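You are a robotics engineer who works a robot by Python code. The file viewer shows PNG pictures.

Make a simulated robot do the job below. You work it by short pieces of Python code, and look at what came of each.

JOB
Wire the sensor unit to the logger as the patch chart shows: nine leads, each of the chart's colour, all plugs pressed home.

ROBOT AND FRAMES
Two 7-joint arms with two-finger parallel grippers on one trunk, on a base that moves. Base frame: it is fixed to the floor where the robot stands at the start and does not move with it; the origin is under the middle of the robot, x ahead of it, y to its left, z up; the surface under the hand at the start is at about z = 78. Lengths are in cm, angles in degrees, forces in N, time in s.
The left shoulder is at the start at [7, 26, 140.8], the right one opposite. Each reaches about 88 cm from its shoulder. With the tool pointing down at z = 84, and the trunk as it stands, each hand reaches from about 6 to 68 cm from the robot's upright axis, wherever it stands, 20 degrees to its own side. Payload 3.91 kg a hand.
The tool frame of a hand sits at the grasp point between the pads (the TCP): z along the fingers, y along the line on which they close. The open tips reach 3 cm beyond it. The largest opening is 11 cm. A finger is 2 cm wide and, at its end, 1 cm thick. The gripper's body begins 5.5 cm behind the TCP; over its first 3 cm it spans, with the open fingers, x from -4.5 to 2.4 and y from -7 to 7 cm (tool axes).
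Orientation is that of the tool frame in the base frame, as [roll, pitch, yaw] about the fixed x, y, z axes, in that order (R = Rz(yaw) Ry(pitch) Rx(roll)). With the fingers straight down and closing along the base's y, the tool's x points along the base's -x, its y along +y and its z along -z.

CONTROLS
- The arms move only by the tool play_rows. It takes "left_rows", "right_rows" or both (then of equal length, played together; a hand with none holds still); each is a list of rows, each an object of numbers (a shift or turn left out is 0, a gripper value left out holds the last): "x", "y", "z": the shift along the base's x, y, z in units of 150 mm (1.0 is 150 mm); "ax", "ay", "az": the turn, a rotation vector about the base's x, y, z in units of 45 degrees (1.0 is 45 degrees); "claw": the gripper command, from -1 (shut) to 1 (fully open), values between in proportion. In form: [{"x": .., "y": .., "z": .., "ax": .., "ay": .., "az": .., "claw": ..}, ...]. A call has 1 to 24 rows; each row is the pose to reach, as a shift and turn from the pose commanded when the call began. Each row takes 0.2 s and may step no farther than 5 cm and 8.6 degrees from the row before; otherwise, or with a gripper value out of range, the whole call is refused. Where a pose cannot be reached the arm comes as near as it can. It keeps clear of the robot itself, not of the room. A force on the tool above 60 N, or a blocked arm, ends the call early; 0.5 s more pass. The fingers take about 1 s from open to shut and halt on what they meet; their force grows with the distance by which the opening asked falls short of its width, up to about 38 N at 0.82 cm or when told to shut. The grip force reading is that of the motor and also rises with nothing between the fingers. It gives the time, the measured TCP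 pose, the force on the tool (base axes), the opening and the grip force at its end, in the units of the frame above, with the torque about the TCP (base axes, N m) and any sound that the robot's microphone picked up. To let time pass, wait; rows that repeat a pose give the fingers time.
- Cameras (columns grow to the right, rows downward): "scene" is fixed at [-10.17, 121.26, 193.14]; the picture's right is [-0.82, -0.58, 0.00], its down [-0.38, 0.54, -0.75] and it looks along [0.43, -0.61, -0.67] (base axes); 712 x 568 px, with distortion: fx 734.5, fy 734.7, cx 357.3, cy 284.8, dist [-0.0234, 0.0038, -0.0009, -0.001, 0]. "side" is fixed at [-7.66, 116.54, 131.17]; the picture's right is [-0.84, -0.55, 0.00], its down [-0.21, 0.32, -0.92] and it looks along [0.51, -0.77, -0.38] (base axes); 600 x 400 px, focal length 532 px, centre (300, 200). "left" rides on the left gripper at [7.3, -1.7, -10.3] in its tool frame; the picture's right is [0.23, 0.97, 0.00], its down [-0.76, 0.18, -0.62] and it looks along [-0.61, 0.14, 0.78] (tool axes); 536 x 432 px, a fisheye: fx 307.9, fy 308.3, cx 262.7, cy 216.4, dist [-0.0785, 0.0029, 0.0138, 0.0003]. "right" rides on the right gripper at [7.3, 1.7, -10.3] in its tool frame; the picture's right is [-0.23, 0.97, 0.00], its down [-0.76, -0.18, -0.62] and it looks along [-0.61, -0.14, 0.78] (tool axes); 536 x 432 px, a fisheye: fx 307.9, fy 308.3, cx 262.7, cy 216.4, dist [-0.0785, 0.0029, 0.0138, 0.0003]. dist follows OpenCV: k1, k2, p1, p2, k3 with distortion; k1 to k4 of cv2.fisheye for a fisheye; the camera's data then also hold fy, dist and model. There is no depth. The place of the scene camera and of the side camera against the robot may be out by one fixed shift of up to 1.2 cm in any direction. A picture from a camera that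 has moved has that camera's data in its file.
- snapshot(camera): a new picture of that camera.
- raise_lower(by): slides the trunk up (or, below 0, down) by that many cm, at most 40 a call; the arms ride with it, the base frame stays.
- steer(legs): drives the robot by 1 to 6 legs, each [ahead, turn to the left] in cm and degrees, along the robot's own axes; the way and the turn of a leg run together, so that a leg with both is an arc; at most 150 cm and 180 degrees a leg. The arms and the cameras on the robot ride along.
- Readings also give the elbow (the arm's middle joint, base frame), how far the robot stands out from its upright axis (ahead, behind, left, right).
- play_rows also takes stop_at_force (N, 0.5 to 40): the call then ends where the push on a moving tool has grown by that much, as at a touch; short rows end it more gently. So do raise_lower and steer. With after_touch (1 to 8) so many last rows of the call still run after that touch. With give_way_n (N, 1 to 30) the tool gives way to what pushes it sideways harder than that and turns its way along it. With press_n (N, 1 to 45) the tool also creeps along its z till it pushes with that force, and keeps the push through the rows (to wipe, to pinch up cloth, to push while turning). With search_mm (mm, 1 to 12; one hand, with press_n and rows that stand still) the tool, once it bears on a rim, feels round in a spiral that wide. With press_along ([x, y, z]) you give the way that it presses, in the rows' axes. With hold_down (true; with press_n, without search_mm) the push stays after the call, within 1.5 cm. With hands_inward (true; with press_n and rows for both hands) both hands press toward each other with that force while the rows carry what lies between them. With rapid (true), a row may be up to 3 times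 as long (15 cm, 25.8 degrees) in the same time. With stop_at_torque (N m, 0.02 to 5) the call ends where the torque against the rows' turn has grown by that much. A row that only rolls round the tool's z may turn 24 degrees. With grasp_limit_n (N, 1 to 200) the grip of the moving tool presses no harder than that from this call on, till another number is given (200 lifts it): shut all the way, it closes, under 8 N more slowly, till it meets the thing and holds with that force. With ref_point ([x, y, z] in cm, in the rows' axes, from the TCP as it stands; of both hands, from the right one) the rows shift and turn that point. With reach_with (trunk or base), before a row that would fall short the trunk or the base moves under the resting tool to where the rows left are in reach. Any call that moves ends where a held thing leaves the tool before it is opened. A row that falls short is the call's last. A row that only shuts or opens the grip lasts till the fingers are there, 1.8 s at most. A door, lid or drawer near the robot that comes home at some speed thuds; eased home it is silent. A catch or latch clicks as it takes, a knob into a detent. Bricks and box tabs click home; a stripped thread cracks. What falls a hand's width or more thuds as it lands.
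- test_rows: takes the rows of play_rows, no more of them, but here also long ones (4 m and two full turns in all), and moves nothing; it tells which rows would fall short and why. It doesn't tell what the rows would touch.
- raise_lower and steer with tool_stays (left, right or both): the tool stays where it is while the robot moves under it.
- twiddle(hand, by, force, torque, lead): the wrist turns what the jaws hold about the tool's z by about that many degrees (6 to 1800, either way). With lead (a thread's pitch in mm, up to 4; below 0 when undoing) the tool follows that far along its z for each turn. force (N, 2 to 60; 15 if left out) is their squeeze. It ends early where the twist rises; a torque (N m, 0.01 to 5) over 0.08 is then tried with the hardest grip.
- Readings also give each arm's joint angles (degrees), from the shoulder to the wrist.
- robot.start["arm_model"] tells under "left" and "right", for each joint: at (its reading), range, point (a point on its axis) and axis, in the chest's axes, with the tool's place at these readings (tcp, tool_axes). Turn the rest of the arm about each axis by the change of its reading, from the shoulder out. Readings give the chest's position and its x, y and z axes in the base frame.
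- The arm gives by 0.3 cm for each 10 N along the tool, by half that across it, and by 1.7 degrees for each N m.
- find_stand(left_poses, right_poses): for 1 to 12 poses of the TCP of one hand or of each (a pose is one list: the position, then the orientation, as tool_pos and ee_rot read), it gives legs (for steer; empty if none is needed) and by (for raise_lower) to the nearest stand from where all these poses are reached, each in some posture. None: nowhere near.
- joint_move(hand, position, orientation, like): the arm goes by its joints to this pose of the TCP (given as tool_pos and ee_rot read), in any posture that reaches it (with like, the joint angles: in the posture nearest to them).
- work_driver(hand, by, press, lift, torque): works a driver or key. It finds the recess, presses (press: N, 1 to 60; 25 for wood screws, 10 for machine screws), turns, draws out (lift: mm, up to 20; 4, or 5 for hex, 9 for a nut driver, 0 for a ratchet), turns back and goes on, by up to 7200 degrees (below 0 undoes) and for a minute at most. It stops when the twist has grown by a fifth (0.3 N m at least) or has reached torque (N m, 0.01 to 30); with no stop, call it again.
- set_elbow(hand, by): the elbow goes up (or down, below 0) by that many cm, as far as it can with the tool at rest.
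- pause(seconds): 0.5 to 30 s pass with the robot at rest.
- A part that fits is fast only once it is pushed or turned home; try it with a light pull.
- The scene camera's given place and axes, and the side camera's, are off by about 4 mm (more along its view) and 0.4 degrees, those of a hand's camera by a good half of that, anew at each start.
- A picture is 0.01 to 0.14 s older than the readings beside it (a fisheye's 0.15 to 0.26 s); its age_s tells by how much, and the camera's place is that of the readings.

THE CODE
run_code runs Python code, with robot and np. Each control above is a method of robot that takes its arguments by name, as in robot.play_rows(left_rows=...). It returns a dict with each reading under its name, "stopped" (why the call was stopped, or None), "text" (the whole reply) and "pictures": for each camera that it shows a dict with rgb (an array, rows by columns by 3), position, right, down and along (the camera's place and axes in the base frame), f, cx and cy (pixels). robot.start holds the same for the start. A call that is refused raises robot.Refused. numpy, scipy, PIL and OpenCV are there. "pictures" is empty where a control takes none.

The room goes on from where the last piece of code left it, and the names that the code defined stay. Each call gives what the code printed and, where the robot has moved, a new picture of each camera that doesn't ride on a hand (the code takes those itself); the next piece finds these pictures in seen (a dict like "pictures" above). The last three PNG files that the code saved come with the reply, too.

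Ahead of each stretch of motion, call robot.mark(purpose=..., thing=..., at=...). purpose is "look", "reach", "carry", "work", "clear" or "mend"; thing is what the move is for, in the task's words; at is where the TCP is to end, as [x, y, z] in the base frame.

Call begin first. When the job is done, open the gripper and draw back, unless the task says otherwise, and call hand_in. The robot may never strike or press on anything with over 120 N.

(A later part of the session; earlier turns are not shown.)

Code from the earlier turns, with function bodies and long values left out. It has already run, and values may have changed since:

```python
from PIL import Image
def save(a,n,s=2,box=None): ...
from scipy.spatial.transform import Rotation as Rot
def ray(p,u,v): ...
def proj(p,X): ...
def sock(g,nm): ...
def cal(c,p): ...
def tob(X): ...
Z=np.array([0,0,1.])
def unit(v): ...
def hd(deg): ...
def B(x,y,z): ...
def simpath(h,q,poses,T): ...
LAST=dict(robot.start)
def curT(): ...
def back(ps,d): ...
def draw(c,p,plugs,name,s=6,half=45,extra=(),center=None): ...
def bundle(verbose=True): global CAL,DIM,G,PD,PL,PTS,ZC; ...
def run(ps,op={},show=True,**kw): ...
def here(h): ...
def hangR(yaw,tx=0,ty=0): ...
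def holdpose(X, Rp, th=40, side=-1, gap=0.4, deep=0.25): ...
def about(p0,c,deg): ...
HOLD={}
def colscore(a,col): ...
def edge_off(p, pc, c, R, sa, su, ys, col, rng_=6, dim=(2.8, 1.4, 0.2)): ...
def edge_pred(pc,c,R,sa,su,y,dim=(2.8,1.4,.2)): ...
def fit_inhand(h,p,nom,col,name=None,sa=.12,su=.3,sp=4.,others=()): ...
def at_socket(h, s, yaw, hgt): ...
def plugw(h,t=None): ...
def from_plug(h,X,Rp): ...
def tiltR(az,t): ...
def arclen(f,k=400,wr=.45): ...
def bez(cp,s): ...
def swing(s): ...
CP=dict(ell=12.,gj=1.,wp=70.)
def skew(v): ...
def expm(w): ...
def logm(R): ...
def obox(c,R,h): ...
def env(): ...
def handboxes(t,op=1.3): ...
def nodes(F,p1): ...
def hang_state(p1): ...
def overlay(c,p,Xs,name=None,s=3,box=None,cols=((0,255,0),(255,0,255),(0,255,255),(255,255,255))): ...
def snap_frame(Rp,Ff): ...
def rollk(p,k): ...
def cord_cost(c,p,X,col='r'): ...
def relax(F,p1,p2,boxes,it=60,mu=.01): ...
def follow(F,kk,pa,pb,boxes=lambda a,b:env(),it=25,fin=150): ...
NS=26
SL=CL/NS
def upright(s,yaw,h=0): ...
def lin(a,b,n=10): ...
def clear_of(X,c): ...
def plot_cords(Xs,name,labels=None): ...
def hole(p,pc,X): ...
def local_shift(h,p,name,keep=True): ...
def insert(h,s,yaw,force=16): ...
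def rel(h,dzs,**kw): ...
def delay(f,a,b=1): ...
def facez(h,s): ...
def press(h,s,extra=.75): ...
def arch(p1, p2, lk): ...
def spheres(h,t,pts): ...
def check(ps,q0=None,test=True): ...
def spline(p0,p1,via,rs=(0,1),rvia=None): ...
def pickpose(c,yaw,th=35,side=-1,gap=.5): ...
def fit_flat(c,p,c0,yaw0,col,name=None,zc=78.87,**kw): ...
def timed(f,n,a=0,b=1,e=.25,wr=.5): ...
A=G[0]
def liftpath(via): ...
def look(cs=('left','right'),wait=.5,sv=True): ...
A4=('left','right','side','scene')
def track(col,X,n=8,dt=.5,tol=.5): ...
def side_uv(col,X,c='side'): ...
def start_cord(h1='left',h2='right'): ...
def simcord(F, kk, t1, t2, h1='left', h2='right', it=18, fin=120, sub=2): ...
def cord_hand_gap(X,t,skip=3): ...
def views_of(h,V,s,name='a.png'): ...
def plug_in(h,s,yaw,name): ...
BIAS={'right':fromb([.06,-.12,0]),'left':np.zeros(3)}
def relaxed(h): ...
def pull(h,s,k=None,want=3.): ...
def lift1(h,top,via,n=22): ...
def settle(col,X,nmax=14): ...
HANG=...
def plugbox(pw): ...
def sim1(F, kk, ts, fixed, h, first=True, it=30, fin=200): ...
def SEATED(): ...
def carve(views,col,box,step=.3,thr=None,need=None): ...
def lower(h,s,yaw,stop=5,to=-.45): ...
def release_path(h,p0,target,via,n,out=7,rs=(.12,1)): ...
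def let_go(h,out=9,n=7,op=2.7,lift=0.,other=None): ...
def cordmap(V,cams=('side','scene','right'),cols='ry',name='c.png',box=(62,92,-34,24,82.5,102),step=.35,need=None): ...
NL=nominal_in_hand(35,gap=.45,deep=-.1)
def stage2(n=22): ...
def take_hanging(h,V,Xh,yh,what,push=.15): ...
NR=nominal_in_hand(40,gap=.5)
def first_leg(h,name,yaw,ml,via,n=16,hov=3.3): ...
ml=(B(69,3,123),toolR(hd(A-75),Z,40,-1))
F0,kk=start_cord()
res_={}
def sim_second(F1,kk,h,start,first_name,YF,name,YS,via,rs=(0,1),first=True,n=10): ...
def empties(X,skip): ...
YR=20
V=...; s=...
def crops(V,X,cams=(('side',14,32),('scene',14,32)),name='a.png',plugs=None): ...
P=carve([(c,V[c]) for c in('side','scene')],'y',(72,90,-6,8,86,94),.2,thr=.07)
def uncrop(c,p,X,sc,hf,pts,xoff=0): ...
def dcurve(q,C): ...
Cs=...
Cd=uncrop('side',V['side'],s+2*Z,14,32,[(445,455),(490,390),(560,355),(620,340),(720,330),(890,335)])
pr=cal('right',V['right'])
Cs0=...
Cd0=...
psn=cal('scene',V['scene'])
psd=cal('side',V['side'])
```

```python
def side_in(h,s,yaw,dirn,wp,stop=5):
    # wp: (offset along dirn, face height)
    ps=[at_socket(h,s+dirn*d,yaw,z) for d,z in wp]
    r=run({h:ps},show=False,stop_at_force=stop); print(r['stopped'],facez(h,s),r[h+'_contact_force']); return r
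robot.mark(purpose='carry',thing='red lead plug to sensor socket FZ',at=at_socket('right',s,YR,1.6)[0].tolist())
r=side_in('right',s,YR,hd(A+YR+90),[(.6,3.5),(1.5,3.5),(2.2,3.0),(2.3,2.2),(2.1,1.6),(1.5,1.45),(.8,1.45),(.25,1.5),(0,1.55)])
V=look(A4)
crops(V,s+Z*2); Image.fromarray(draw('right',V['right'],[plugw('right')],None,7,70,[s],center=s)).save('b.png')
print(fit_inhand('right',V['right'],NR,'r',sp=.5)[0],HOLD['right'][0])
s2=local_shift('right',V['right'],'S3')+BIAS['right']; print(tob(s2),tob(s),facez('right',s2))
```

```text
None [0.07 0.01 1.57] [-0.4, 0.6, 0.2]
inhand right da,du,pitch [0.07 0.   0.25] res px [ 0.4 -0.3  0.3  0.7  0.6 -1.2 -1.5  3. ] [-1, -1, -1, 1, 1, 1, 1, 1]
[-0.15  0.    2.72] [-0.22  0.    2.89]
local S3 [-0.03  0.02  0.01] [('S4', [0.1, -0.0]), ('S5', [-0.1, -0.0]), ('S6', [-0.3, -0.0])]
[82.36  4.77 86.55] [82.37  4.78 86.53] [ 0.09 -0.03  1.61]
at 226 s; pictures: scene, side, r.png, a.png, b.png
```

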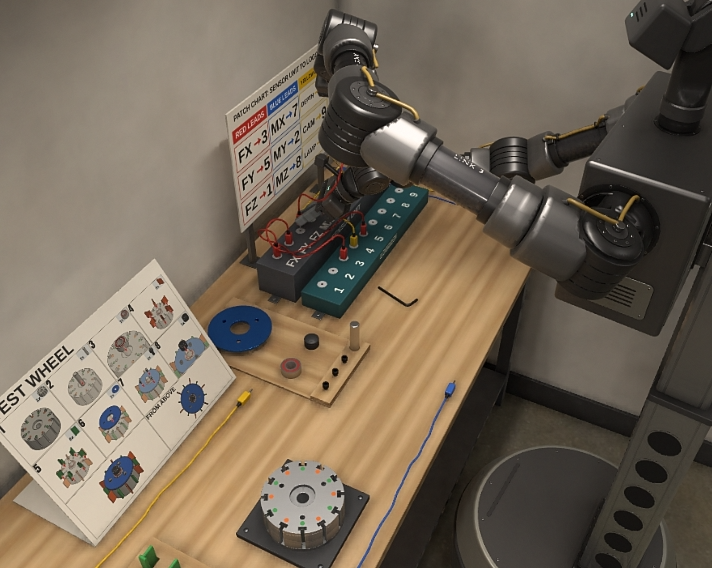

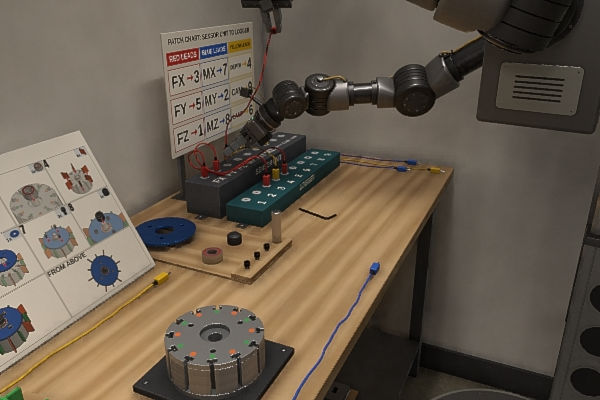

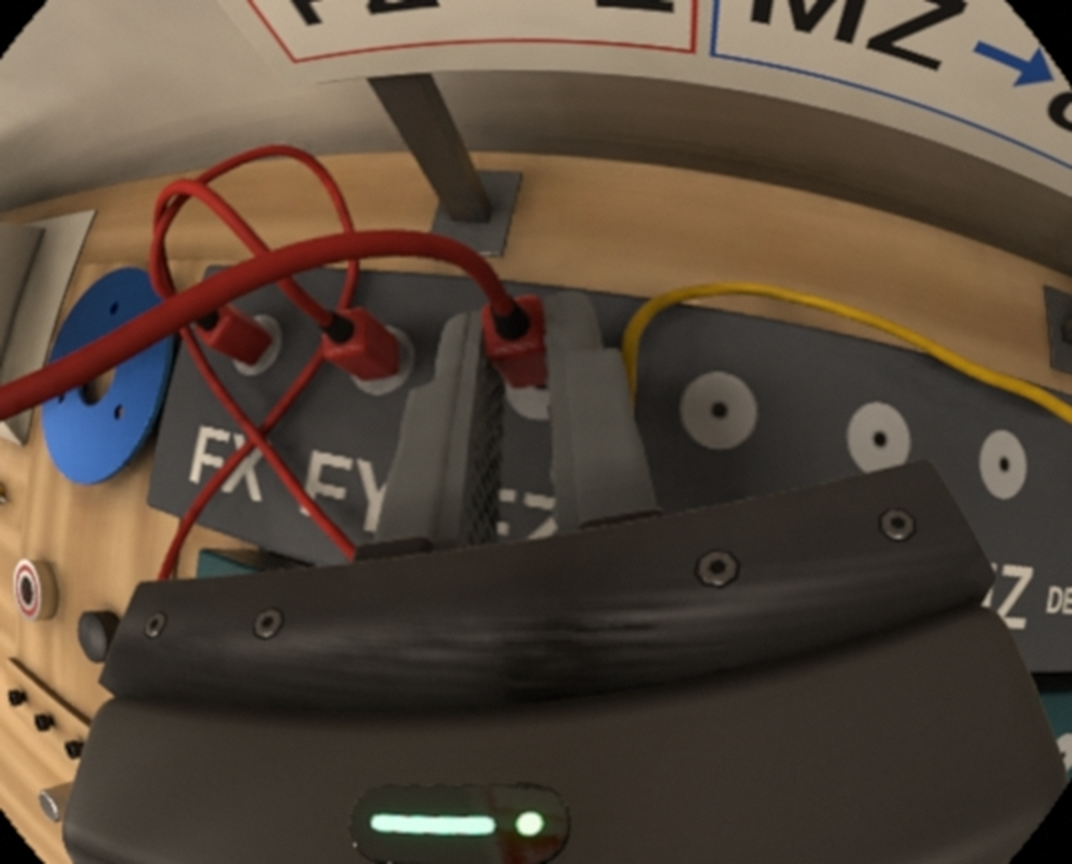

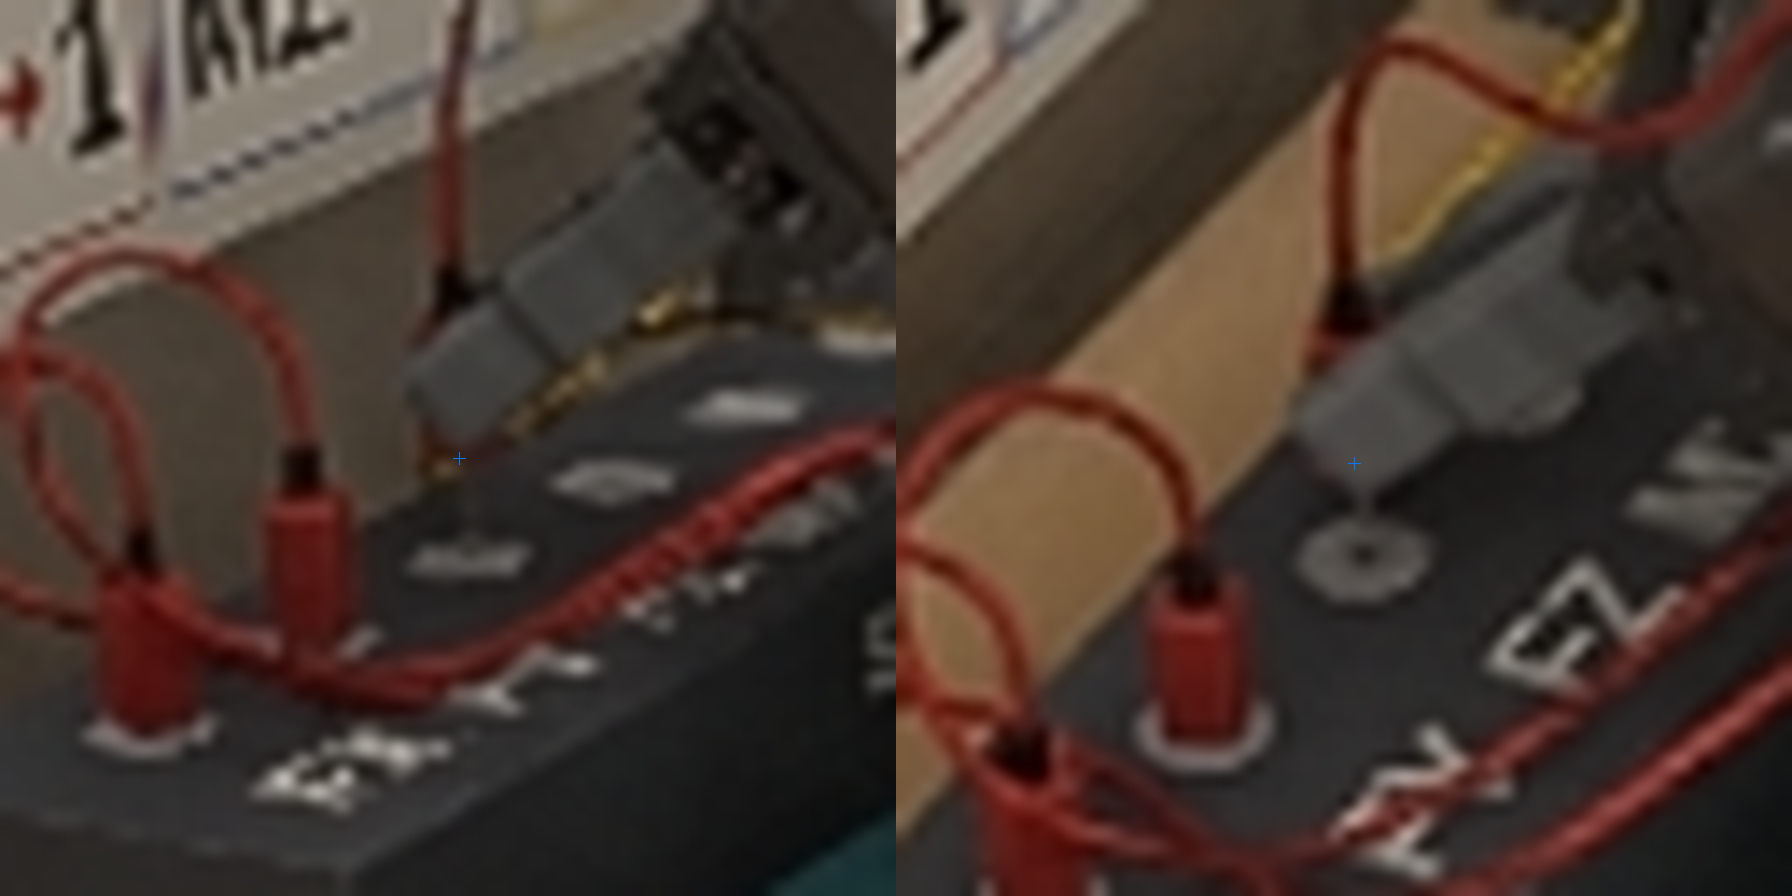

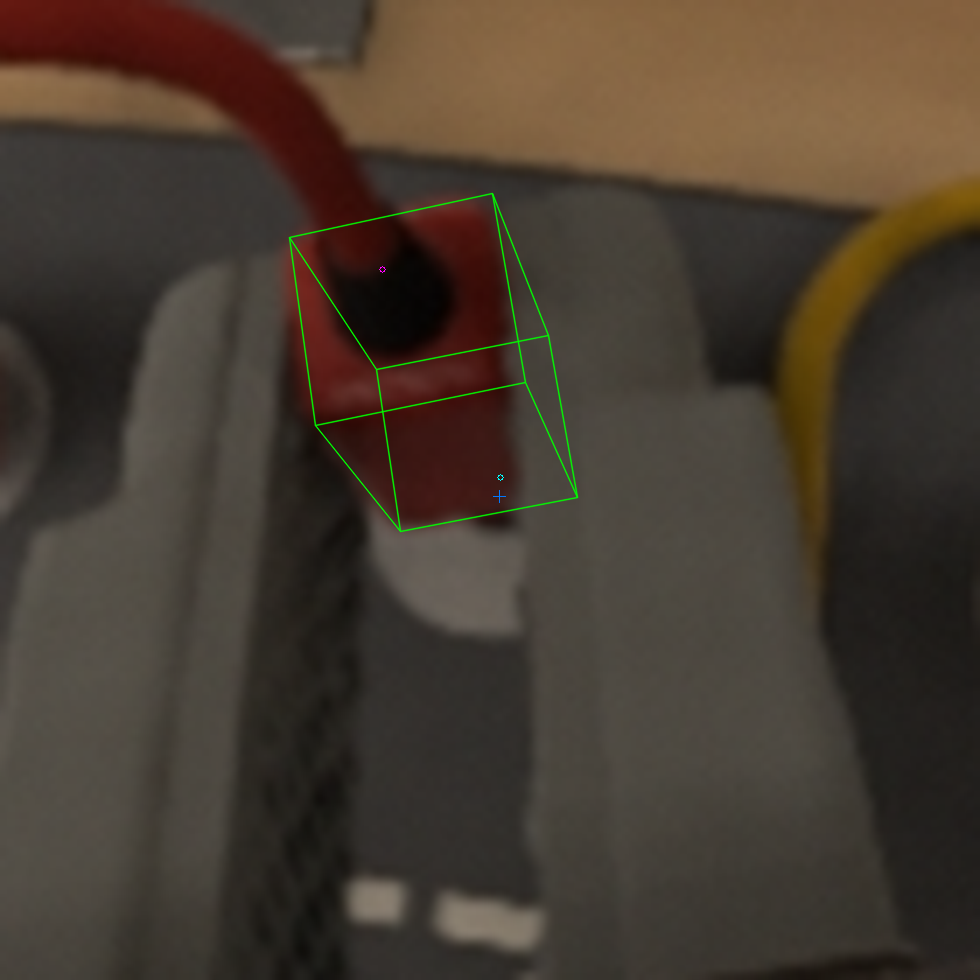

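```python
HOLD['right']=fit_inhand('right',V['right'],NR,'r',sp=.5); s=s2
robot.mark(purpose='work',thing='red lead plug in sensor socket FZ',at=at_socket('right',s,YR,0)[0].tolist())
def pull(h,s,k=None,want=2.5):
    k=k or (17. if s[0]>77.5 else 20.); F=LAST[h+'_contact_force'][2]; d=(F+want)/k
    r=rel(h,[d*.55,d,d,d]); print('pull: face',facez(h,s),'F',r.get(h+'_mean force'),r[h+'_contact_force'],'heard',r.get('heard')); return r
ok=plug_in('right',s,YR,'S3')
```

```text
inhand right da,du,pitch [0.07 0.   0.25] res px [ 0.4 -0.3  0.3  0.7  0.6 -1.2 -1.5  3. ] [-1, -1, -1, 1, 1, 1, 1, 1]
lower: face [ 0.12 -0.03  0.35] F [-0.4, 1.1, -1.9] heard None | stopped in row 6 (right hand): the force on the tool changed by as much as was asked; the commanded pose now lies on the row's line, as far along as the tool got
press: face [ 0.04  0.18 -0.26] F [-4.5, -0.5, 9.8] heard snap | None
pull: face [ 0.03  0.19 -0.26] F [-3.24, -1.47, -1.16] [-3.4, -0.4, -2.2] heard None
held
at 230 s; pictures: scene, side
```

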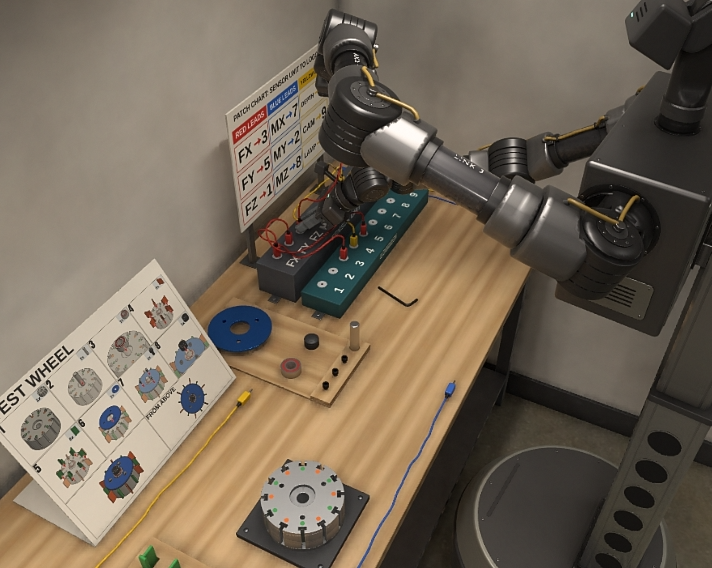

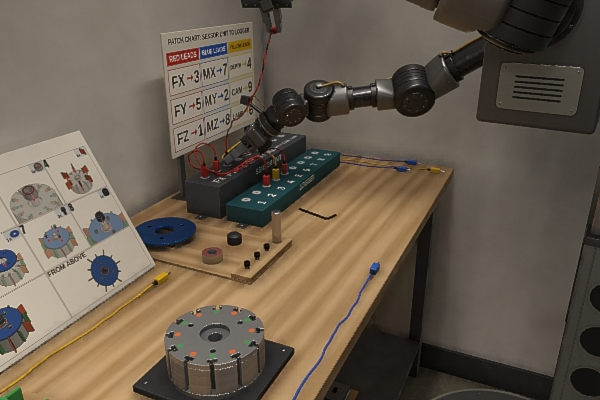

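```python
YL=-3
gR=holdpose(HANG,hangR(A+26),gap=.5); WR2=back(gR,6.5)
def swap(h,wait,viaw,o,name,yaw,viao,n=21,a=.2,hov=3.3,out=8,tgt=None,rs=(0,1)):
    p0=relaxed(h); f=spline(p0,wait,[back(p0,out*.5)[0],back(p0,out)[0]]+list(viaw),rs=(.2,1))
    ph=[p0,p0,p0]+timed(f,n,e=.25)
    t=tgt or at_socket(o,sock(G,name),yaw,hov); po=timed(spline(here(o),t,viao,rs=rs),n+3,a,e=.22)
    return {h:ph,o:po},{h:[None]+[2.7]*7+list(np.linspace(2.7,4.2,n-5))}
ps,op=swap('right',WR2,[B(63,-3,98)],'left','L1',YL,[B(65,14,107),B(66.5,16,96)],a=.08)
print(np.array([np.r_[tob(a[0]),tob(b[0])] for a,b in zip(ps['right'],ps['left'])]).round(1)[::2])
ok=check(ps)
```

```text
[[ 80.6   4.3  89.6  69.1   2.8 122.8]
 [ 80.6   4.3  89.6  69.1   2.9 122.7]
 [ 80.2   4.2  89.9  68.6   4.  121.4]
 [ 78.2   3.4  91.7  67.4   6.7 118.4]
 [ 75.1   2.3  94.6  66.2   9.4 115. ]
 [ 71.4   0.8  96.8  65.4  11.9 111.3]
 [ 67.4  -1.   97.9  65.   13.8 107.4]
 [ 63.3  -2.9  98.   65.2  15.2 103.2]
 [ 59.3  -4.8  97.1  65.9  15.9  98.8]
 [ 55.5  -6.6  95.3  66.9  15.9  94.4]
 [ 52.5  -8.1  93.5  67.9  15.5  90.5]
 [ 51.3  -8.6  92.8  68.3  15.3  88.9]]
sim left 24 q [  92.   -4. -147.   91.  -43.  -53.   12.] err 0.0 marg 0 elb [ 51.  28. 127.] wall 46 chart 17 low 93
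sim right 24 q [  11.   12.   -4.  124.  -79.  -59. -113.] err 0.0 marg 0 elb [ 18. -24.  92.] wall 16 chart 8 low 86
arm gap 6.7 at row 10
test: every row is in reach steps True
at 230 s; pictures: scene, side
```

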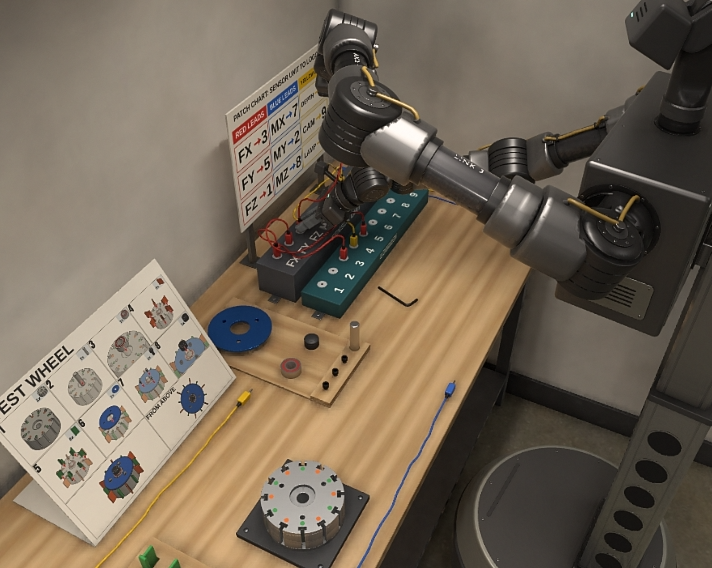

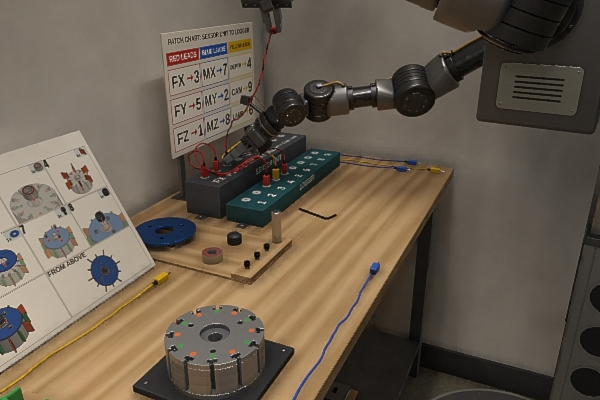

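```python
WR2=back(gR,5.)
for YL,vw in((-12,B(63,-3,96.5)),(-22,B(64,-4,96)),(-32,B(66,-3,96))):
    ps,op=swap('right',WR2,[vw],'left','L1',YL,[B(65,14,107),B(66.5,16,96)],a=.08)
    print(YL,check(ps,test=False))
    o=simpath('right',np.array(LAST['right_joint angles'],float),ps['right'],curT()); print(np.array([x[0] for x in o]).round(0)[8::3])
```

```text
sim left 24 q [  92.    5. -147.   95.  -22.  -56.  -14.] err 0.0 marg 0 elb [ 52.  33. 127.] wall 46 chart 17 low 93
sim right 24 q [  10.   13.   -8.  121.  -69.  -59. -120.] err 0.0 marg 12 elb [ 17. -25.  92.] wall 15 chart 8 low 86
arm gap 6.9 at row 10
-12 True
[[  43.    2.  -36.   72.  -27.  -54. -138.]
 [  36.    5.  -27.   90.  -42.  -63. -131.]
 [  28.    5.  -17.  103.  -60.  -66. -123.]
 [  21.    8.  -12.  113.  -72.  -64. -116.]
 [  13.   12.   -9.  120.  -71.  -60. -118.]
 [  10.   13.   -8.  121.  -69.  -59. -120.]]
sim left 24 q [  91.   13. -147.   96.    1.  -51.  -44.] err 0.0 marg 0 elb [ 52.  39. 126.] wall 46 chart 17 low 93
sim right 24 q [  11.   15.  -10.  121.  -67.  -58. -119.] err 0.0 marg 15 elb [ 17. -26.  92.] wall 14 chart 8 low 86
arm gap 7.0 at row 8
-22 True
[[  43.    2.  -36.   72.  -27.  -54. -138.]
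 [  36.    5.  -27.   89.  -42.  -62. -132.]
 [  29.    7.  -18.  101.  -58.  -64. -124.]
 [  21.   11.  -13.  111.  -68.  -62. -117.]
 [  13.   14.  -11.  119.  -68.  -59. -118.]
 [  11.   15.  -10.  121.  -67.  -58. -119.]]
sim left 24 q [  89.   19. -147.   95.   14.  -41.  -62.] err 0.0 marg 0 elb [ 51.  42. 125.] wall 46 chart 17 low 93
sim right 24 q [  11.   16.  -11.  121.  -66.  -58. -119.] err 0.0 marg 17 elb [ 17. -27.  93.] wall 13 chart 8 low 86
arm gap 7.0 at row 8
-32 True
[[  43.    2.  -36.   72.  -27.  -54. -138.]
 [  36.    5.  -27.   89.  -41.  -61. -132.]
 [  29.    8.  -19.  101.  -56.  -63. -125.]
 [  21.   11.  -14.  111.  -66.  -61. -118.]
 [  13.   15.  -12.  119.  -67.  -59. -118.]
 [  11.   16.  -11.  121.  -66.  -58. -119.]]
at 230 s; pictures: none, as the robot has not moved
```

```python
YL=-12
ps,op=swap('right',WR2,[B(64.5,-3.5,96.3)],'left','L1',YL,[B(65,14,107),B(66.5,16,96)],a=.08)
if check(ps):
    robot.mark(purpose='carry',thing='red lead plug to logger socket 1',at=at_socket('left',sock(G,'L1'),YL,0)[0].tolist())
    r=run(ps,op)
    V=look(A4)
    HOLD['left']=fit_inhand('left',V['left'],NL,'r',sp=.5,sa=.2,su=.1)
    s=local_shift('left',V['left'],'L1')+BIAS['left']; print(facez('left',s)); views_of('left',V,s)
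```

```text
sim left 24 q [  92.    5. -147.   95.  -22.  -56.  -14.] err 0.0 marg 0 elb [ 52.  33. 127.] wall 46 chart 17 low 93
sim right 24 q [  10.   14.  -10.  121.  -68.  -58. -119.] err 0.0 marg 14 elb [ 17. -26.  92.] wall 14 chart 8 low 86
arm gap 7.0 at row 8
test: every row is in reach steps True
t 235.1 stopped None chest [  4.35  10.81 127.87]
  right posB [52.25 -8.4  91.78] rot [-179.9, -50.4, 34.2] F [-0.8, 1.7, 0.6] open 4.26 gf 0.1 q [  10.   15.  -10.  121.  -66.  -58. -120.] elbB [ 17. -26.  92.]
  left posB [68.35 15.79 88.71] rot [-179.9, -55.1, -3.6] F [0.3, 0.1, 0.4] open 1.28 gf 38.0 q [  85.   15. -131.   95.  -19.  -59.  -36.] elbB [ 51.  40. 122.]
  extra {"left joints allow a turn about the tool's z of": [150.0, -300.0], "right joints allow a turn about the tool's z of": [300.0, -60.0]}
inhand left da,du,pitch [ 0.11 -0.15  0.37] res px [ 0.2  0.   0.2  0.7 -0.3  0.1  0.1  0.3] [-1, -1, -1, 1, 1, 1, 1, 1]
local L1 [ 0.09  0.01 -0.05] [('L1', [-0.3, 0.1]), ('L2', [1.4, -0.2]), ('L6', [0.3, -0.3]), ('L7', [0.2, -0.2]), ('L8', [0.1, -0.2]), ('S5', [0.3, 0.2]), ('S6', [0.2, 0.1])]
[0.05 0.1  3.16]
at 236 s; pictures: scene, side, l.png, r.png, a.png
```

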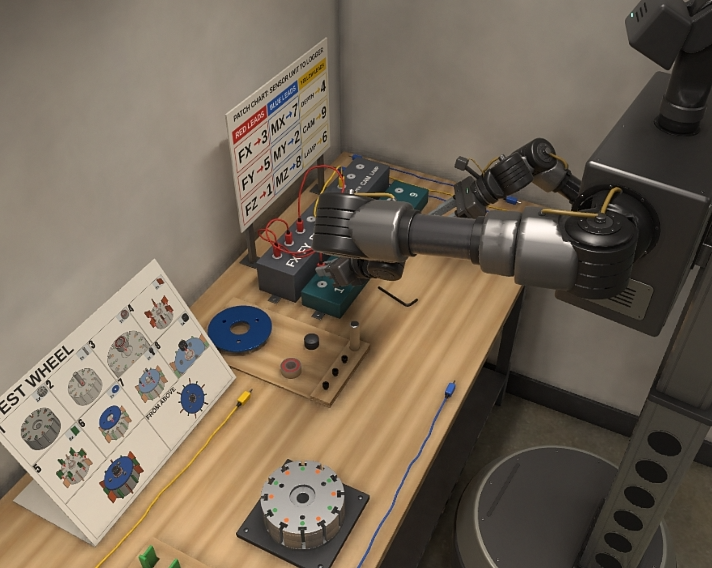

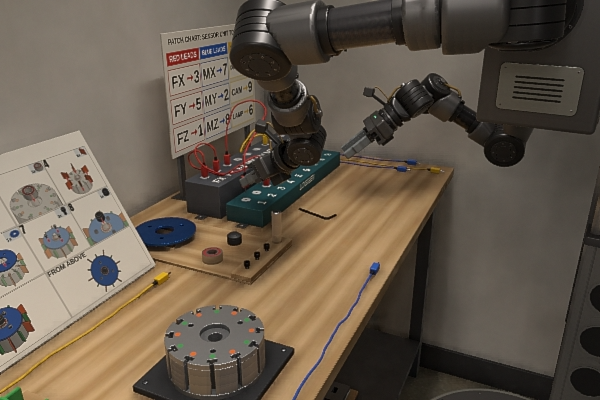

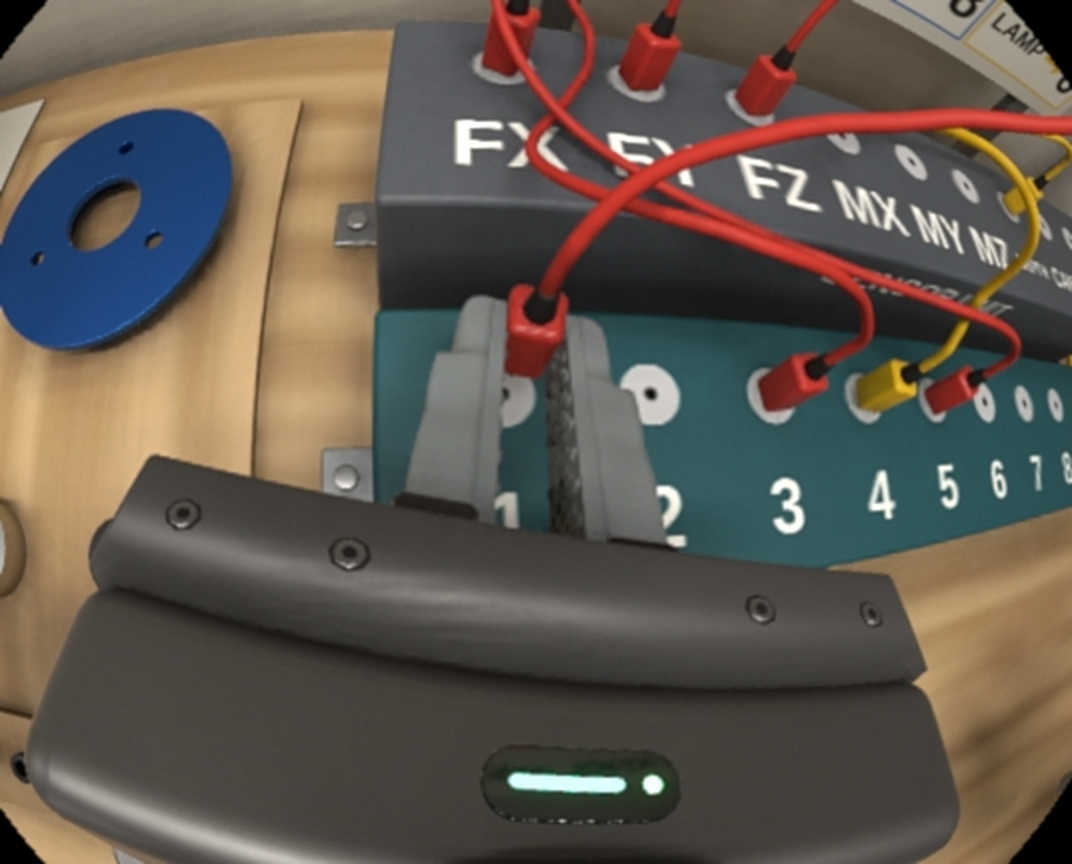

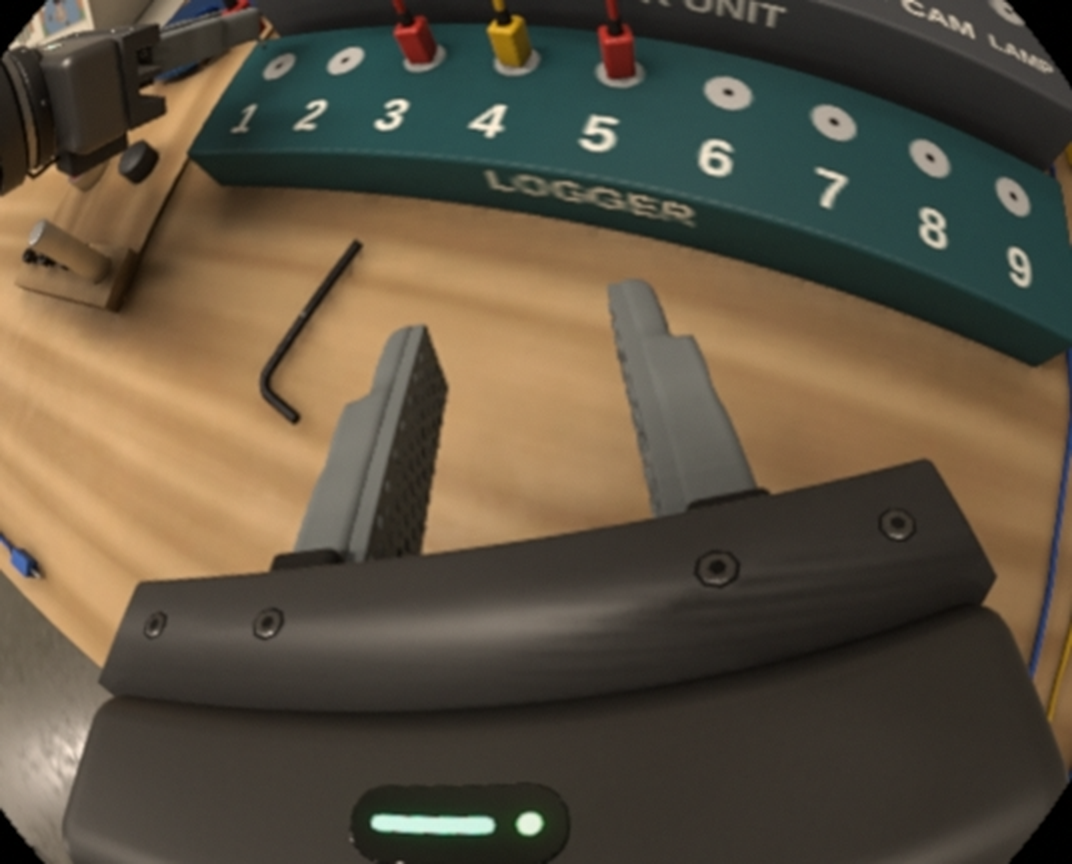

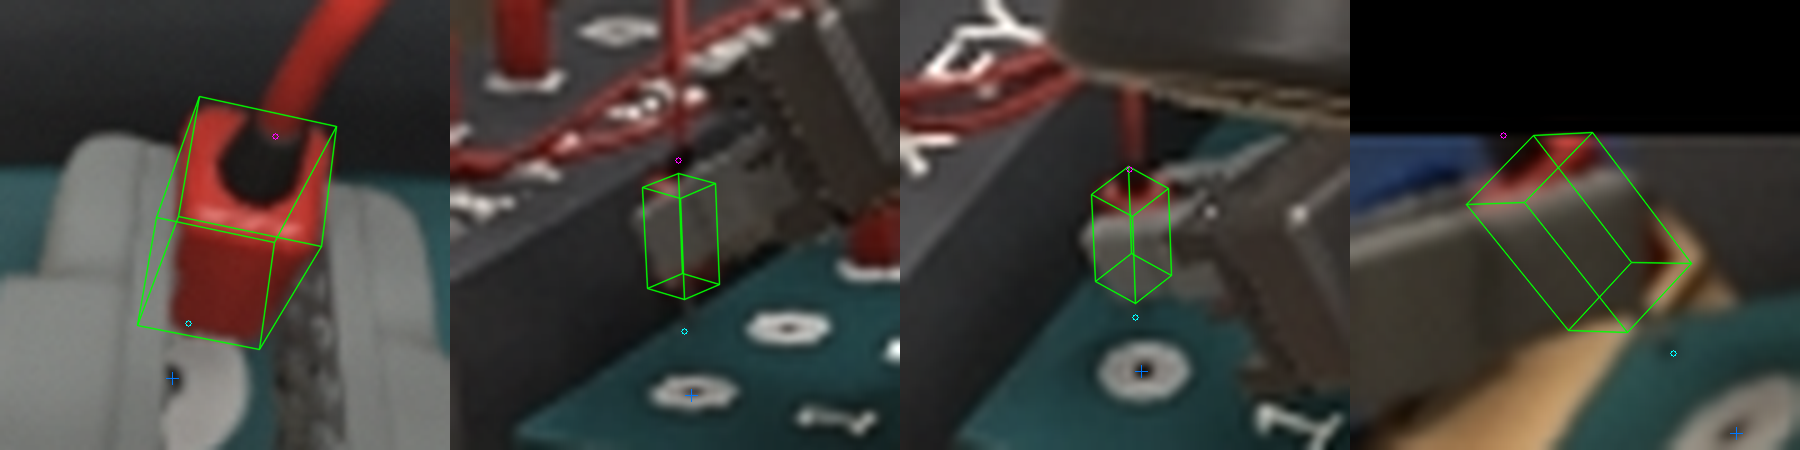

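```python
save(V['scene']['rgb'],'sc.png',6,(240,140,440,320)); save(V['side']['rgb'],'sd.png',6,(170,80,360,240))
CM=cordmap(V,cams=('side','scene'),cols='r',box=(62,92,-20,24,91.5,108))
```

```text
at 236 s; pictures: sc.png, sd.png, c.png
```

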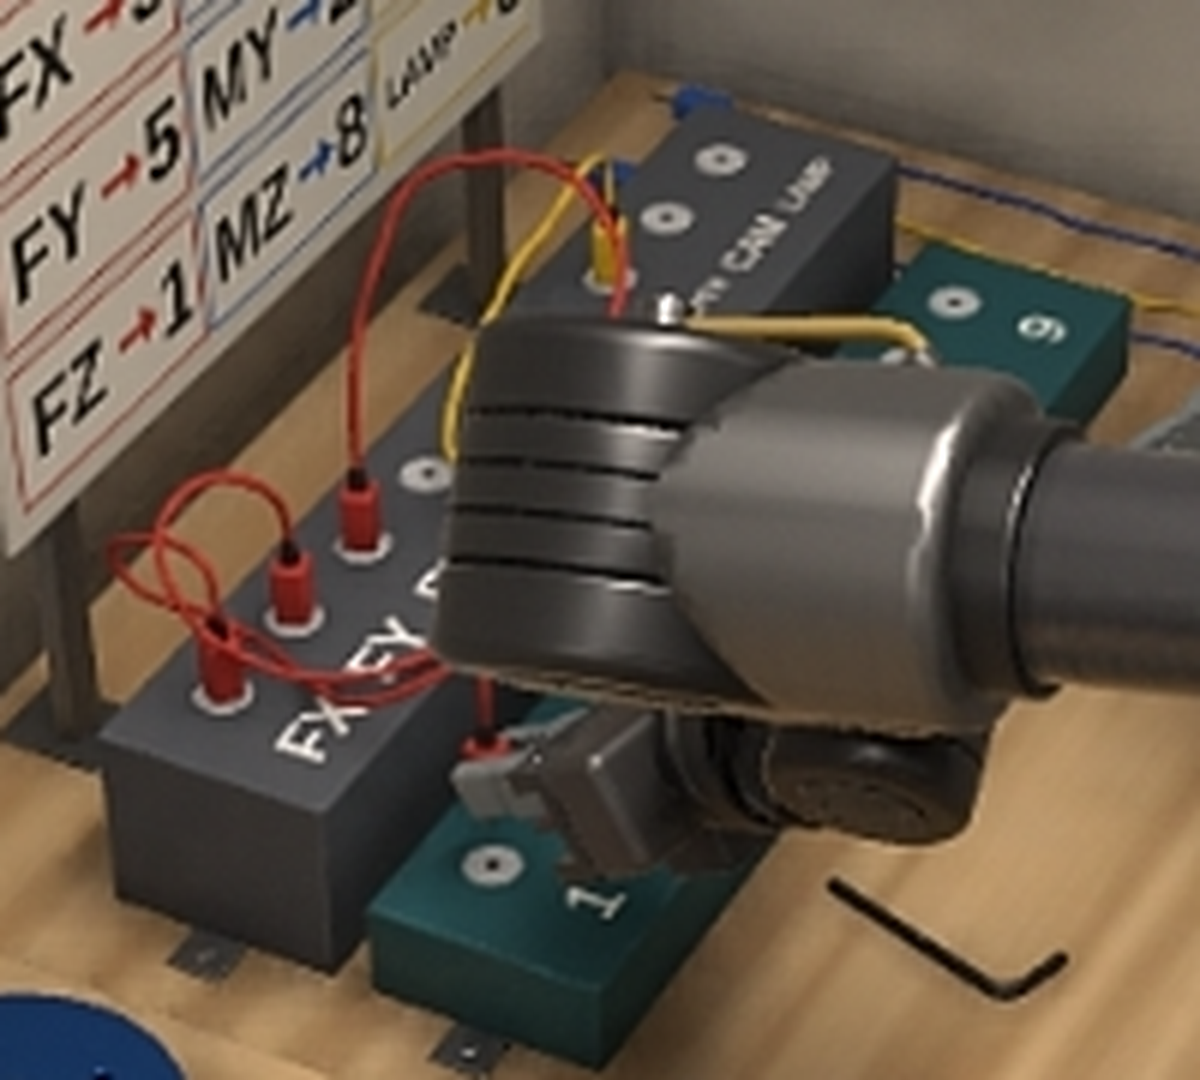

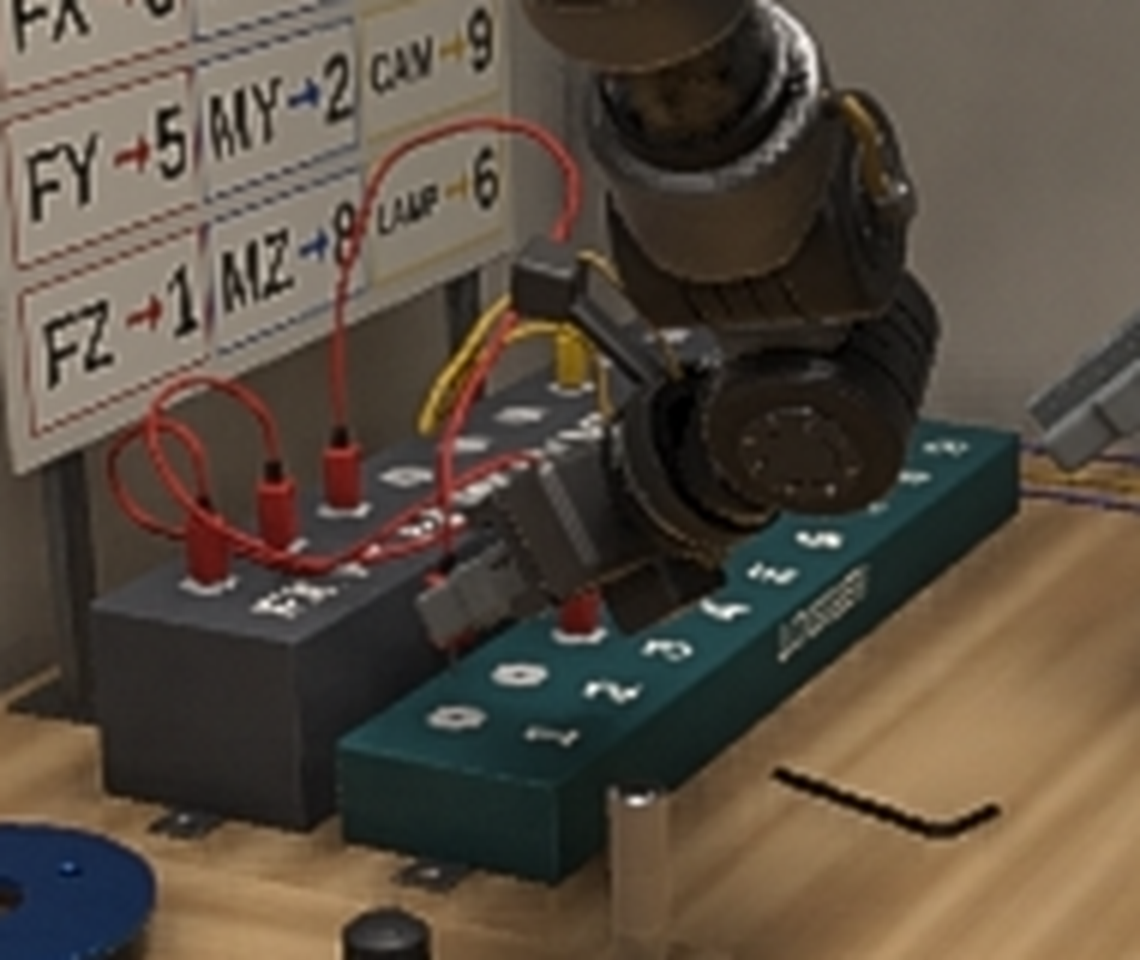

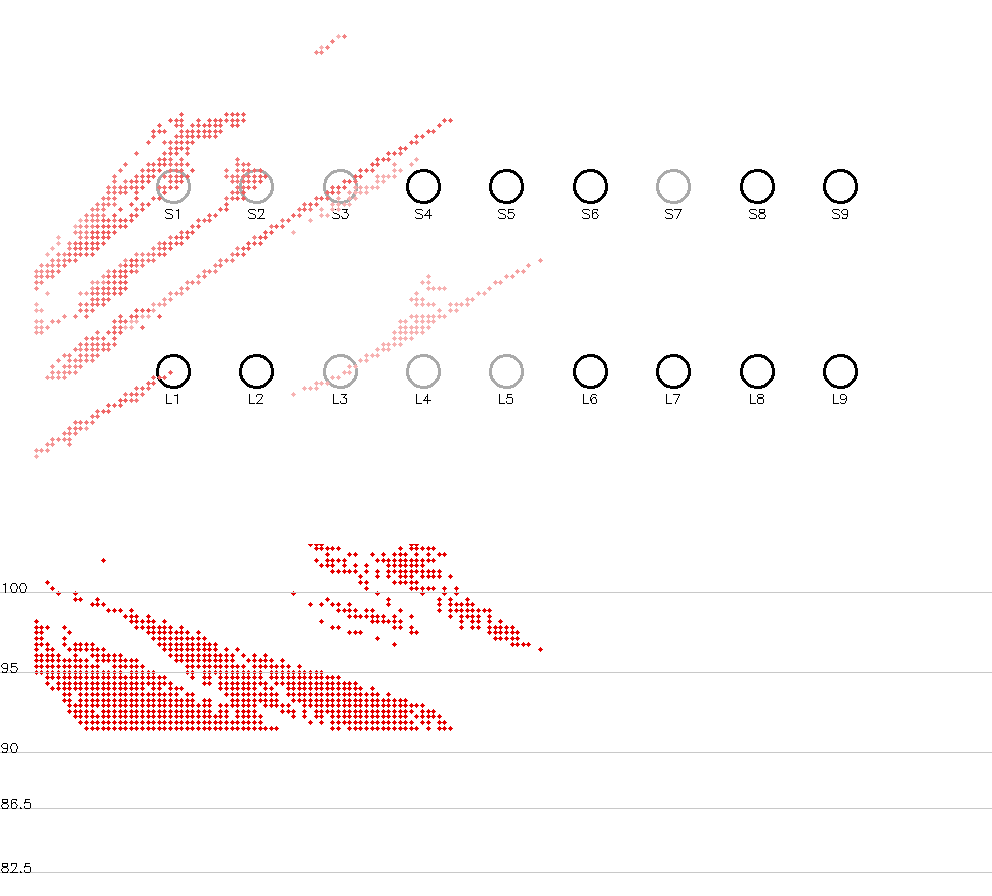

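```python
print(CP,NS,SL,kk)
def relax_pull(F,p1,p2,boxes,g,it=60):
    # same model with gravity leaned, to reach another rest state
    Q=Rot.align_vectors([[0,0,-1]],[unit(np.array(g,float))])[0].as_matrix(); T=lambda p:(Q@p[0],Q@p[1])
    e0=CP['ell']; CP['ell']=e0*.75
    F2=relax(Q@F,T(p1),T(p2),[(Q@b[0],Q@b[1],b[2]) for b in boxes],it); CP['ell']=e0
    return Q.T@F2
fixed=upright(sock(G,'S3'),YR)
F1=res_[24][0]; t=here('left'); f=arclen(spline(ml,t,[B(65,14,107),B(66.5,16,96)]),200,.5); ts=[f(k/10) for k in range(11)]
Fl,Xl=sim1(F1,kk,ts,fixed,'left',True,it=20,fin=150)
pw=plugw('left'); bx=env()+SEATED()
Fr=relax_pull(Fl,pw,rollk(fixed,kk),bx,hd(A-90)+Z*1.0,120); Fr=relax(Fr,pw,rollk(fixed,kk),bx,400); Xr=nodes(Fr,pw)
print(tob(Xl)[::3].round(0).tolist()); print(tob(Xr)[::3].round(0).tolist())
```

```text
{'ell': 9.2, 'gj': 1, 'wp': 15} 26 1.5615384615384615 1
[[71.0, 15.0, 90.0], [71.0, 17.0, 94.0], [73.0, 21.0, 96.0], [77.0, 24.0, 96.0], [81.0, 23.0, 95.0], [84.0, 19.0, 95.0], [84.0, 15.0, 95.0], [84.0, 10.0, 96.0], [83.0, 6.0, 94.0]]
[[71.0, 15.0, 90.0], [70.0, 13.0, 94.0], [69.0, 8.0, 95.0], [69.0, 4.0, 94.0], [70.0, -1.0, 94.0], [73.0, -4.0, 95.0], [78.0, -3.0, 97.0], [81.0, 0.0, 97.0], [82.0, 4.0, 94.0]]
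at 236 s; pictures: none, as the robot has not moved
```

```python
Xs=[];lab=[]
for ell in (9.2,10.5):
  CP['ell']=ell
  Fr0=relax(Fr,pw,rollk(fixed,kk),bx,400)
  for yaw in(-50,-30,-12,10,30,50):
    F=Fr0
    for u in np.linspace(0,1,6)[1:]:
        p1=upright(s,YL+(yaw-YL)*u,3.2*(1-u)); F=relax(F,p1,rollk(fixed,kk),bx,60)
    F=relax(F,p1,rollk(fixed,kk),bx,500); X=nodes(F,p1); print(ell,yaw,tob(X)[9:20:3].round(0).tolist())
CP['ell']=9.2
Image.fromarray(np.hstack([overlay('side',V['side'],[Xr,nodes(Fr0,pw)],None,5,(170,80,360,240)),overlay('scene',V['scene'],[Xr,nodes(Fr0,pw)],None,5,(240,140,440,300))])).save('a.png')
```

```text
9.2 -50 [[68.0, 4.0, 93.0], [69.0, -0.0, 93.0], [72.0, -3.0, 95.0], [77.0, -3.0, 97.0]]
9.2 -30 [[68.0, 4.0, 92.0], [70.0, -1.0, 93.0], [73.0, -3.0, 94.0], [77.0, -3.0, 96.0]]
9.2 -12 [[69.0, 3.0, 92.0], [70.0, -1.0, 92.0], [73.0, -4.0, 94.0], [77.0, -3.0, 96.0]]
9.2 10 [[70.0, 3.0, 91.0], [71.0, -1.0, 91.0], [74.0, -4.0, 93.0], [78.0, -4.0, 95.0]]
9.2 30 [[71.0, 3.0, 90.0], [72.0, -1.0, 90.0], [75.0, -4.0, 92.0], [78.0, -4.0, 95.0]]
9.2 50 [[72.0, 3.0, 89.0], [73.0, -1.0, 89.0], [76.0, -5.0, 91.0], [79.0, -4.0, 94.0]]
10.5 -50 [[68.0, 9.0, 99.0], [70.0, 6.0, 102.0], [74.0, 4.0, 104.0], [78.0, 3.0, 102.0]]
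10.5 -30 [[68.0, 8.0, 99.0], [70.0, 5.0, 101.0], [73.0, 3.0, 103.0], [78.0, 2.0, 102.0]]
10.5 -12 [[68.0, 7.0, 98.0], [69.0, 4.0, 101.0], [73.0, 2.0, 102.0], [78.0, 1.0, 102.0]]
10.5 10 [[68.0, 6.0, 97.0], [69.0, 2.0, 99.0], [73.0, 0.0, 101.0], [78.0, 0.0, 101.0]]
10.5 30 [[69.0, 5.0, 96.0], [70.0, 1.0, 98.0], [73.0, -1.0, 100.0], [78.0, -0.0, 100.0]]
10.5 50 [[69.0, 4.0, 95.0], [70.0, 0.0, 96.0], [74.0, -2.0, 99.0], [78.0, -1.0, 100.0]]
at 236 s; pictures: a.png
```

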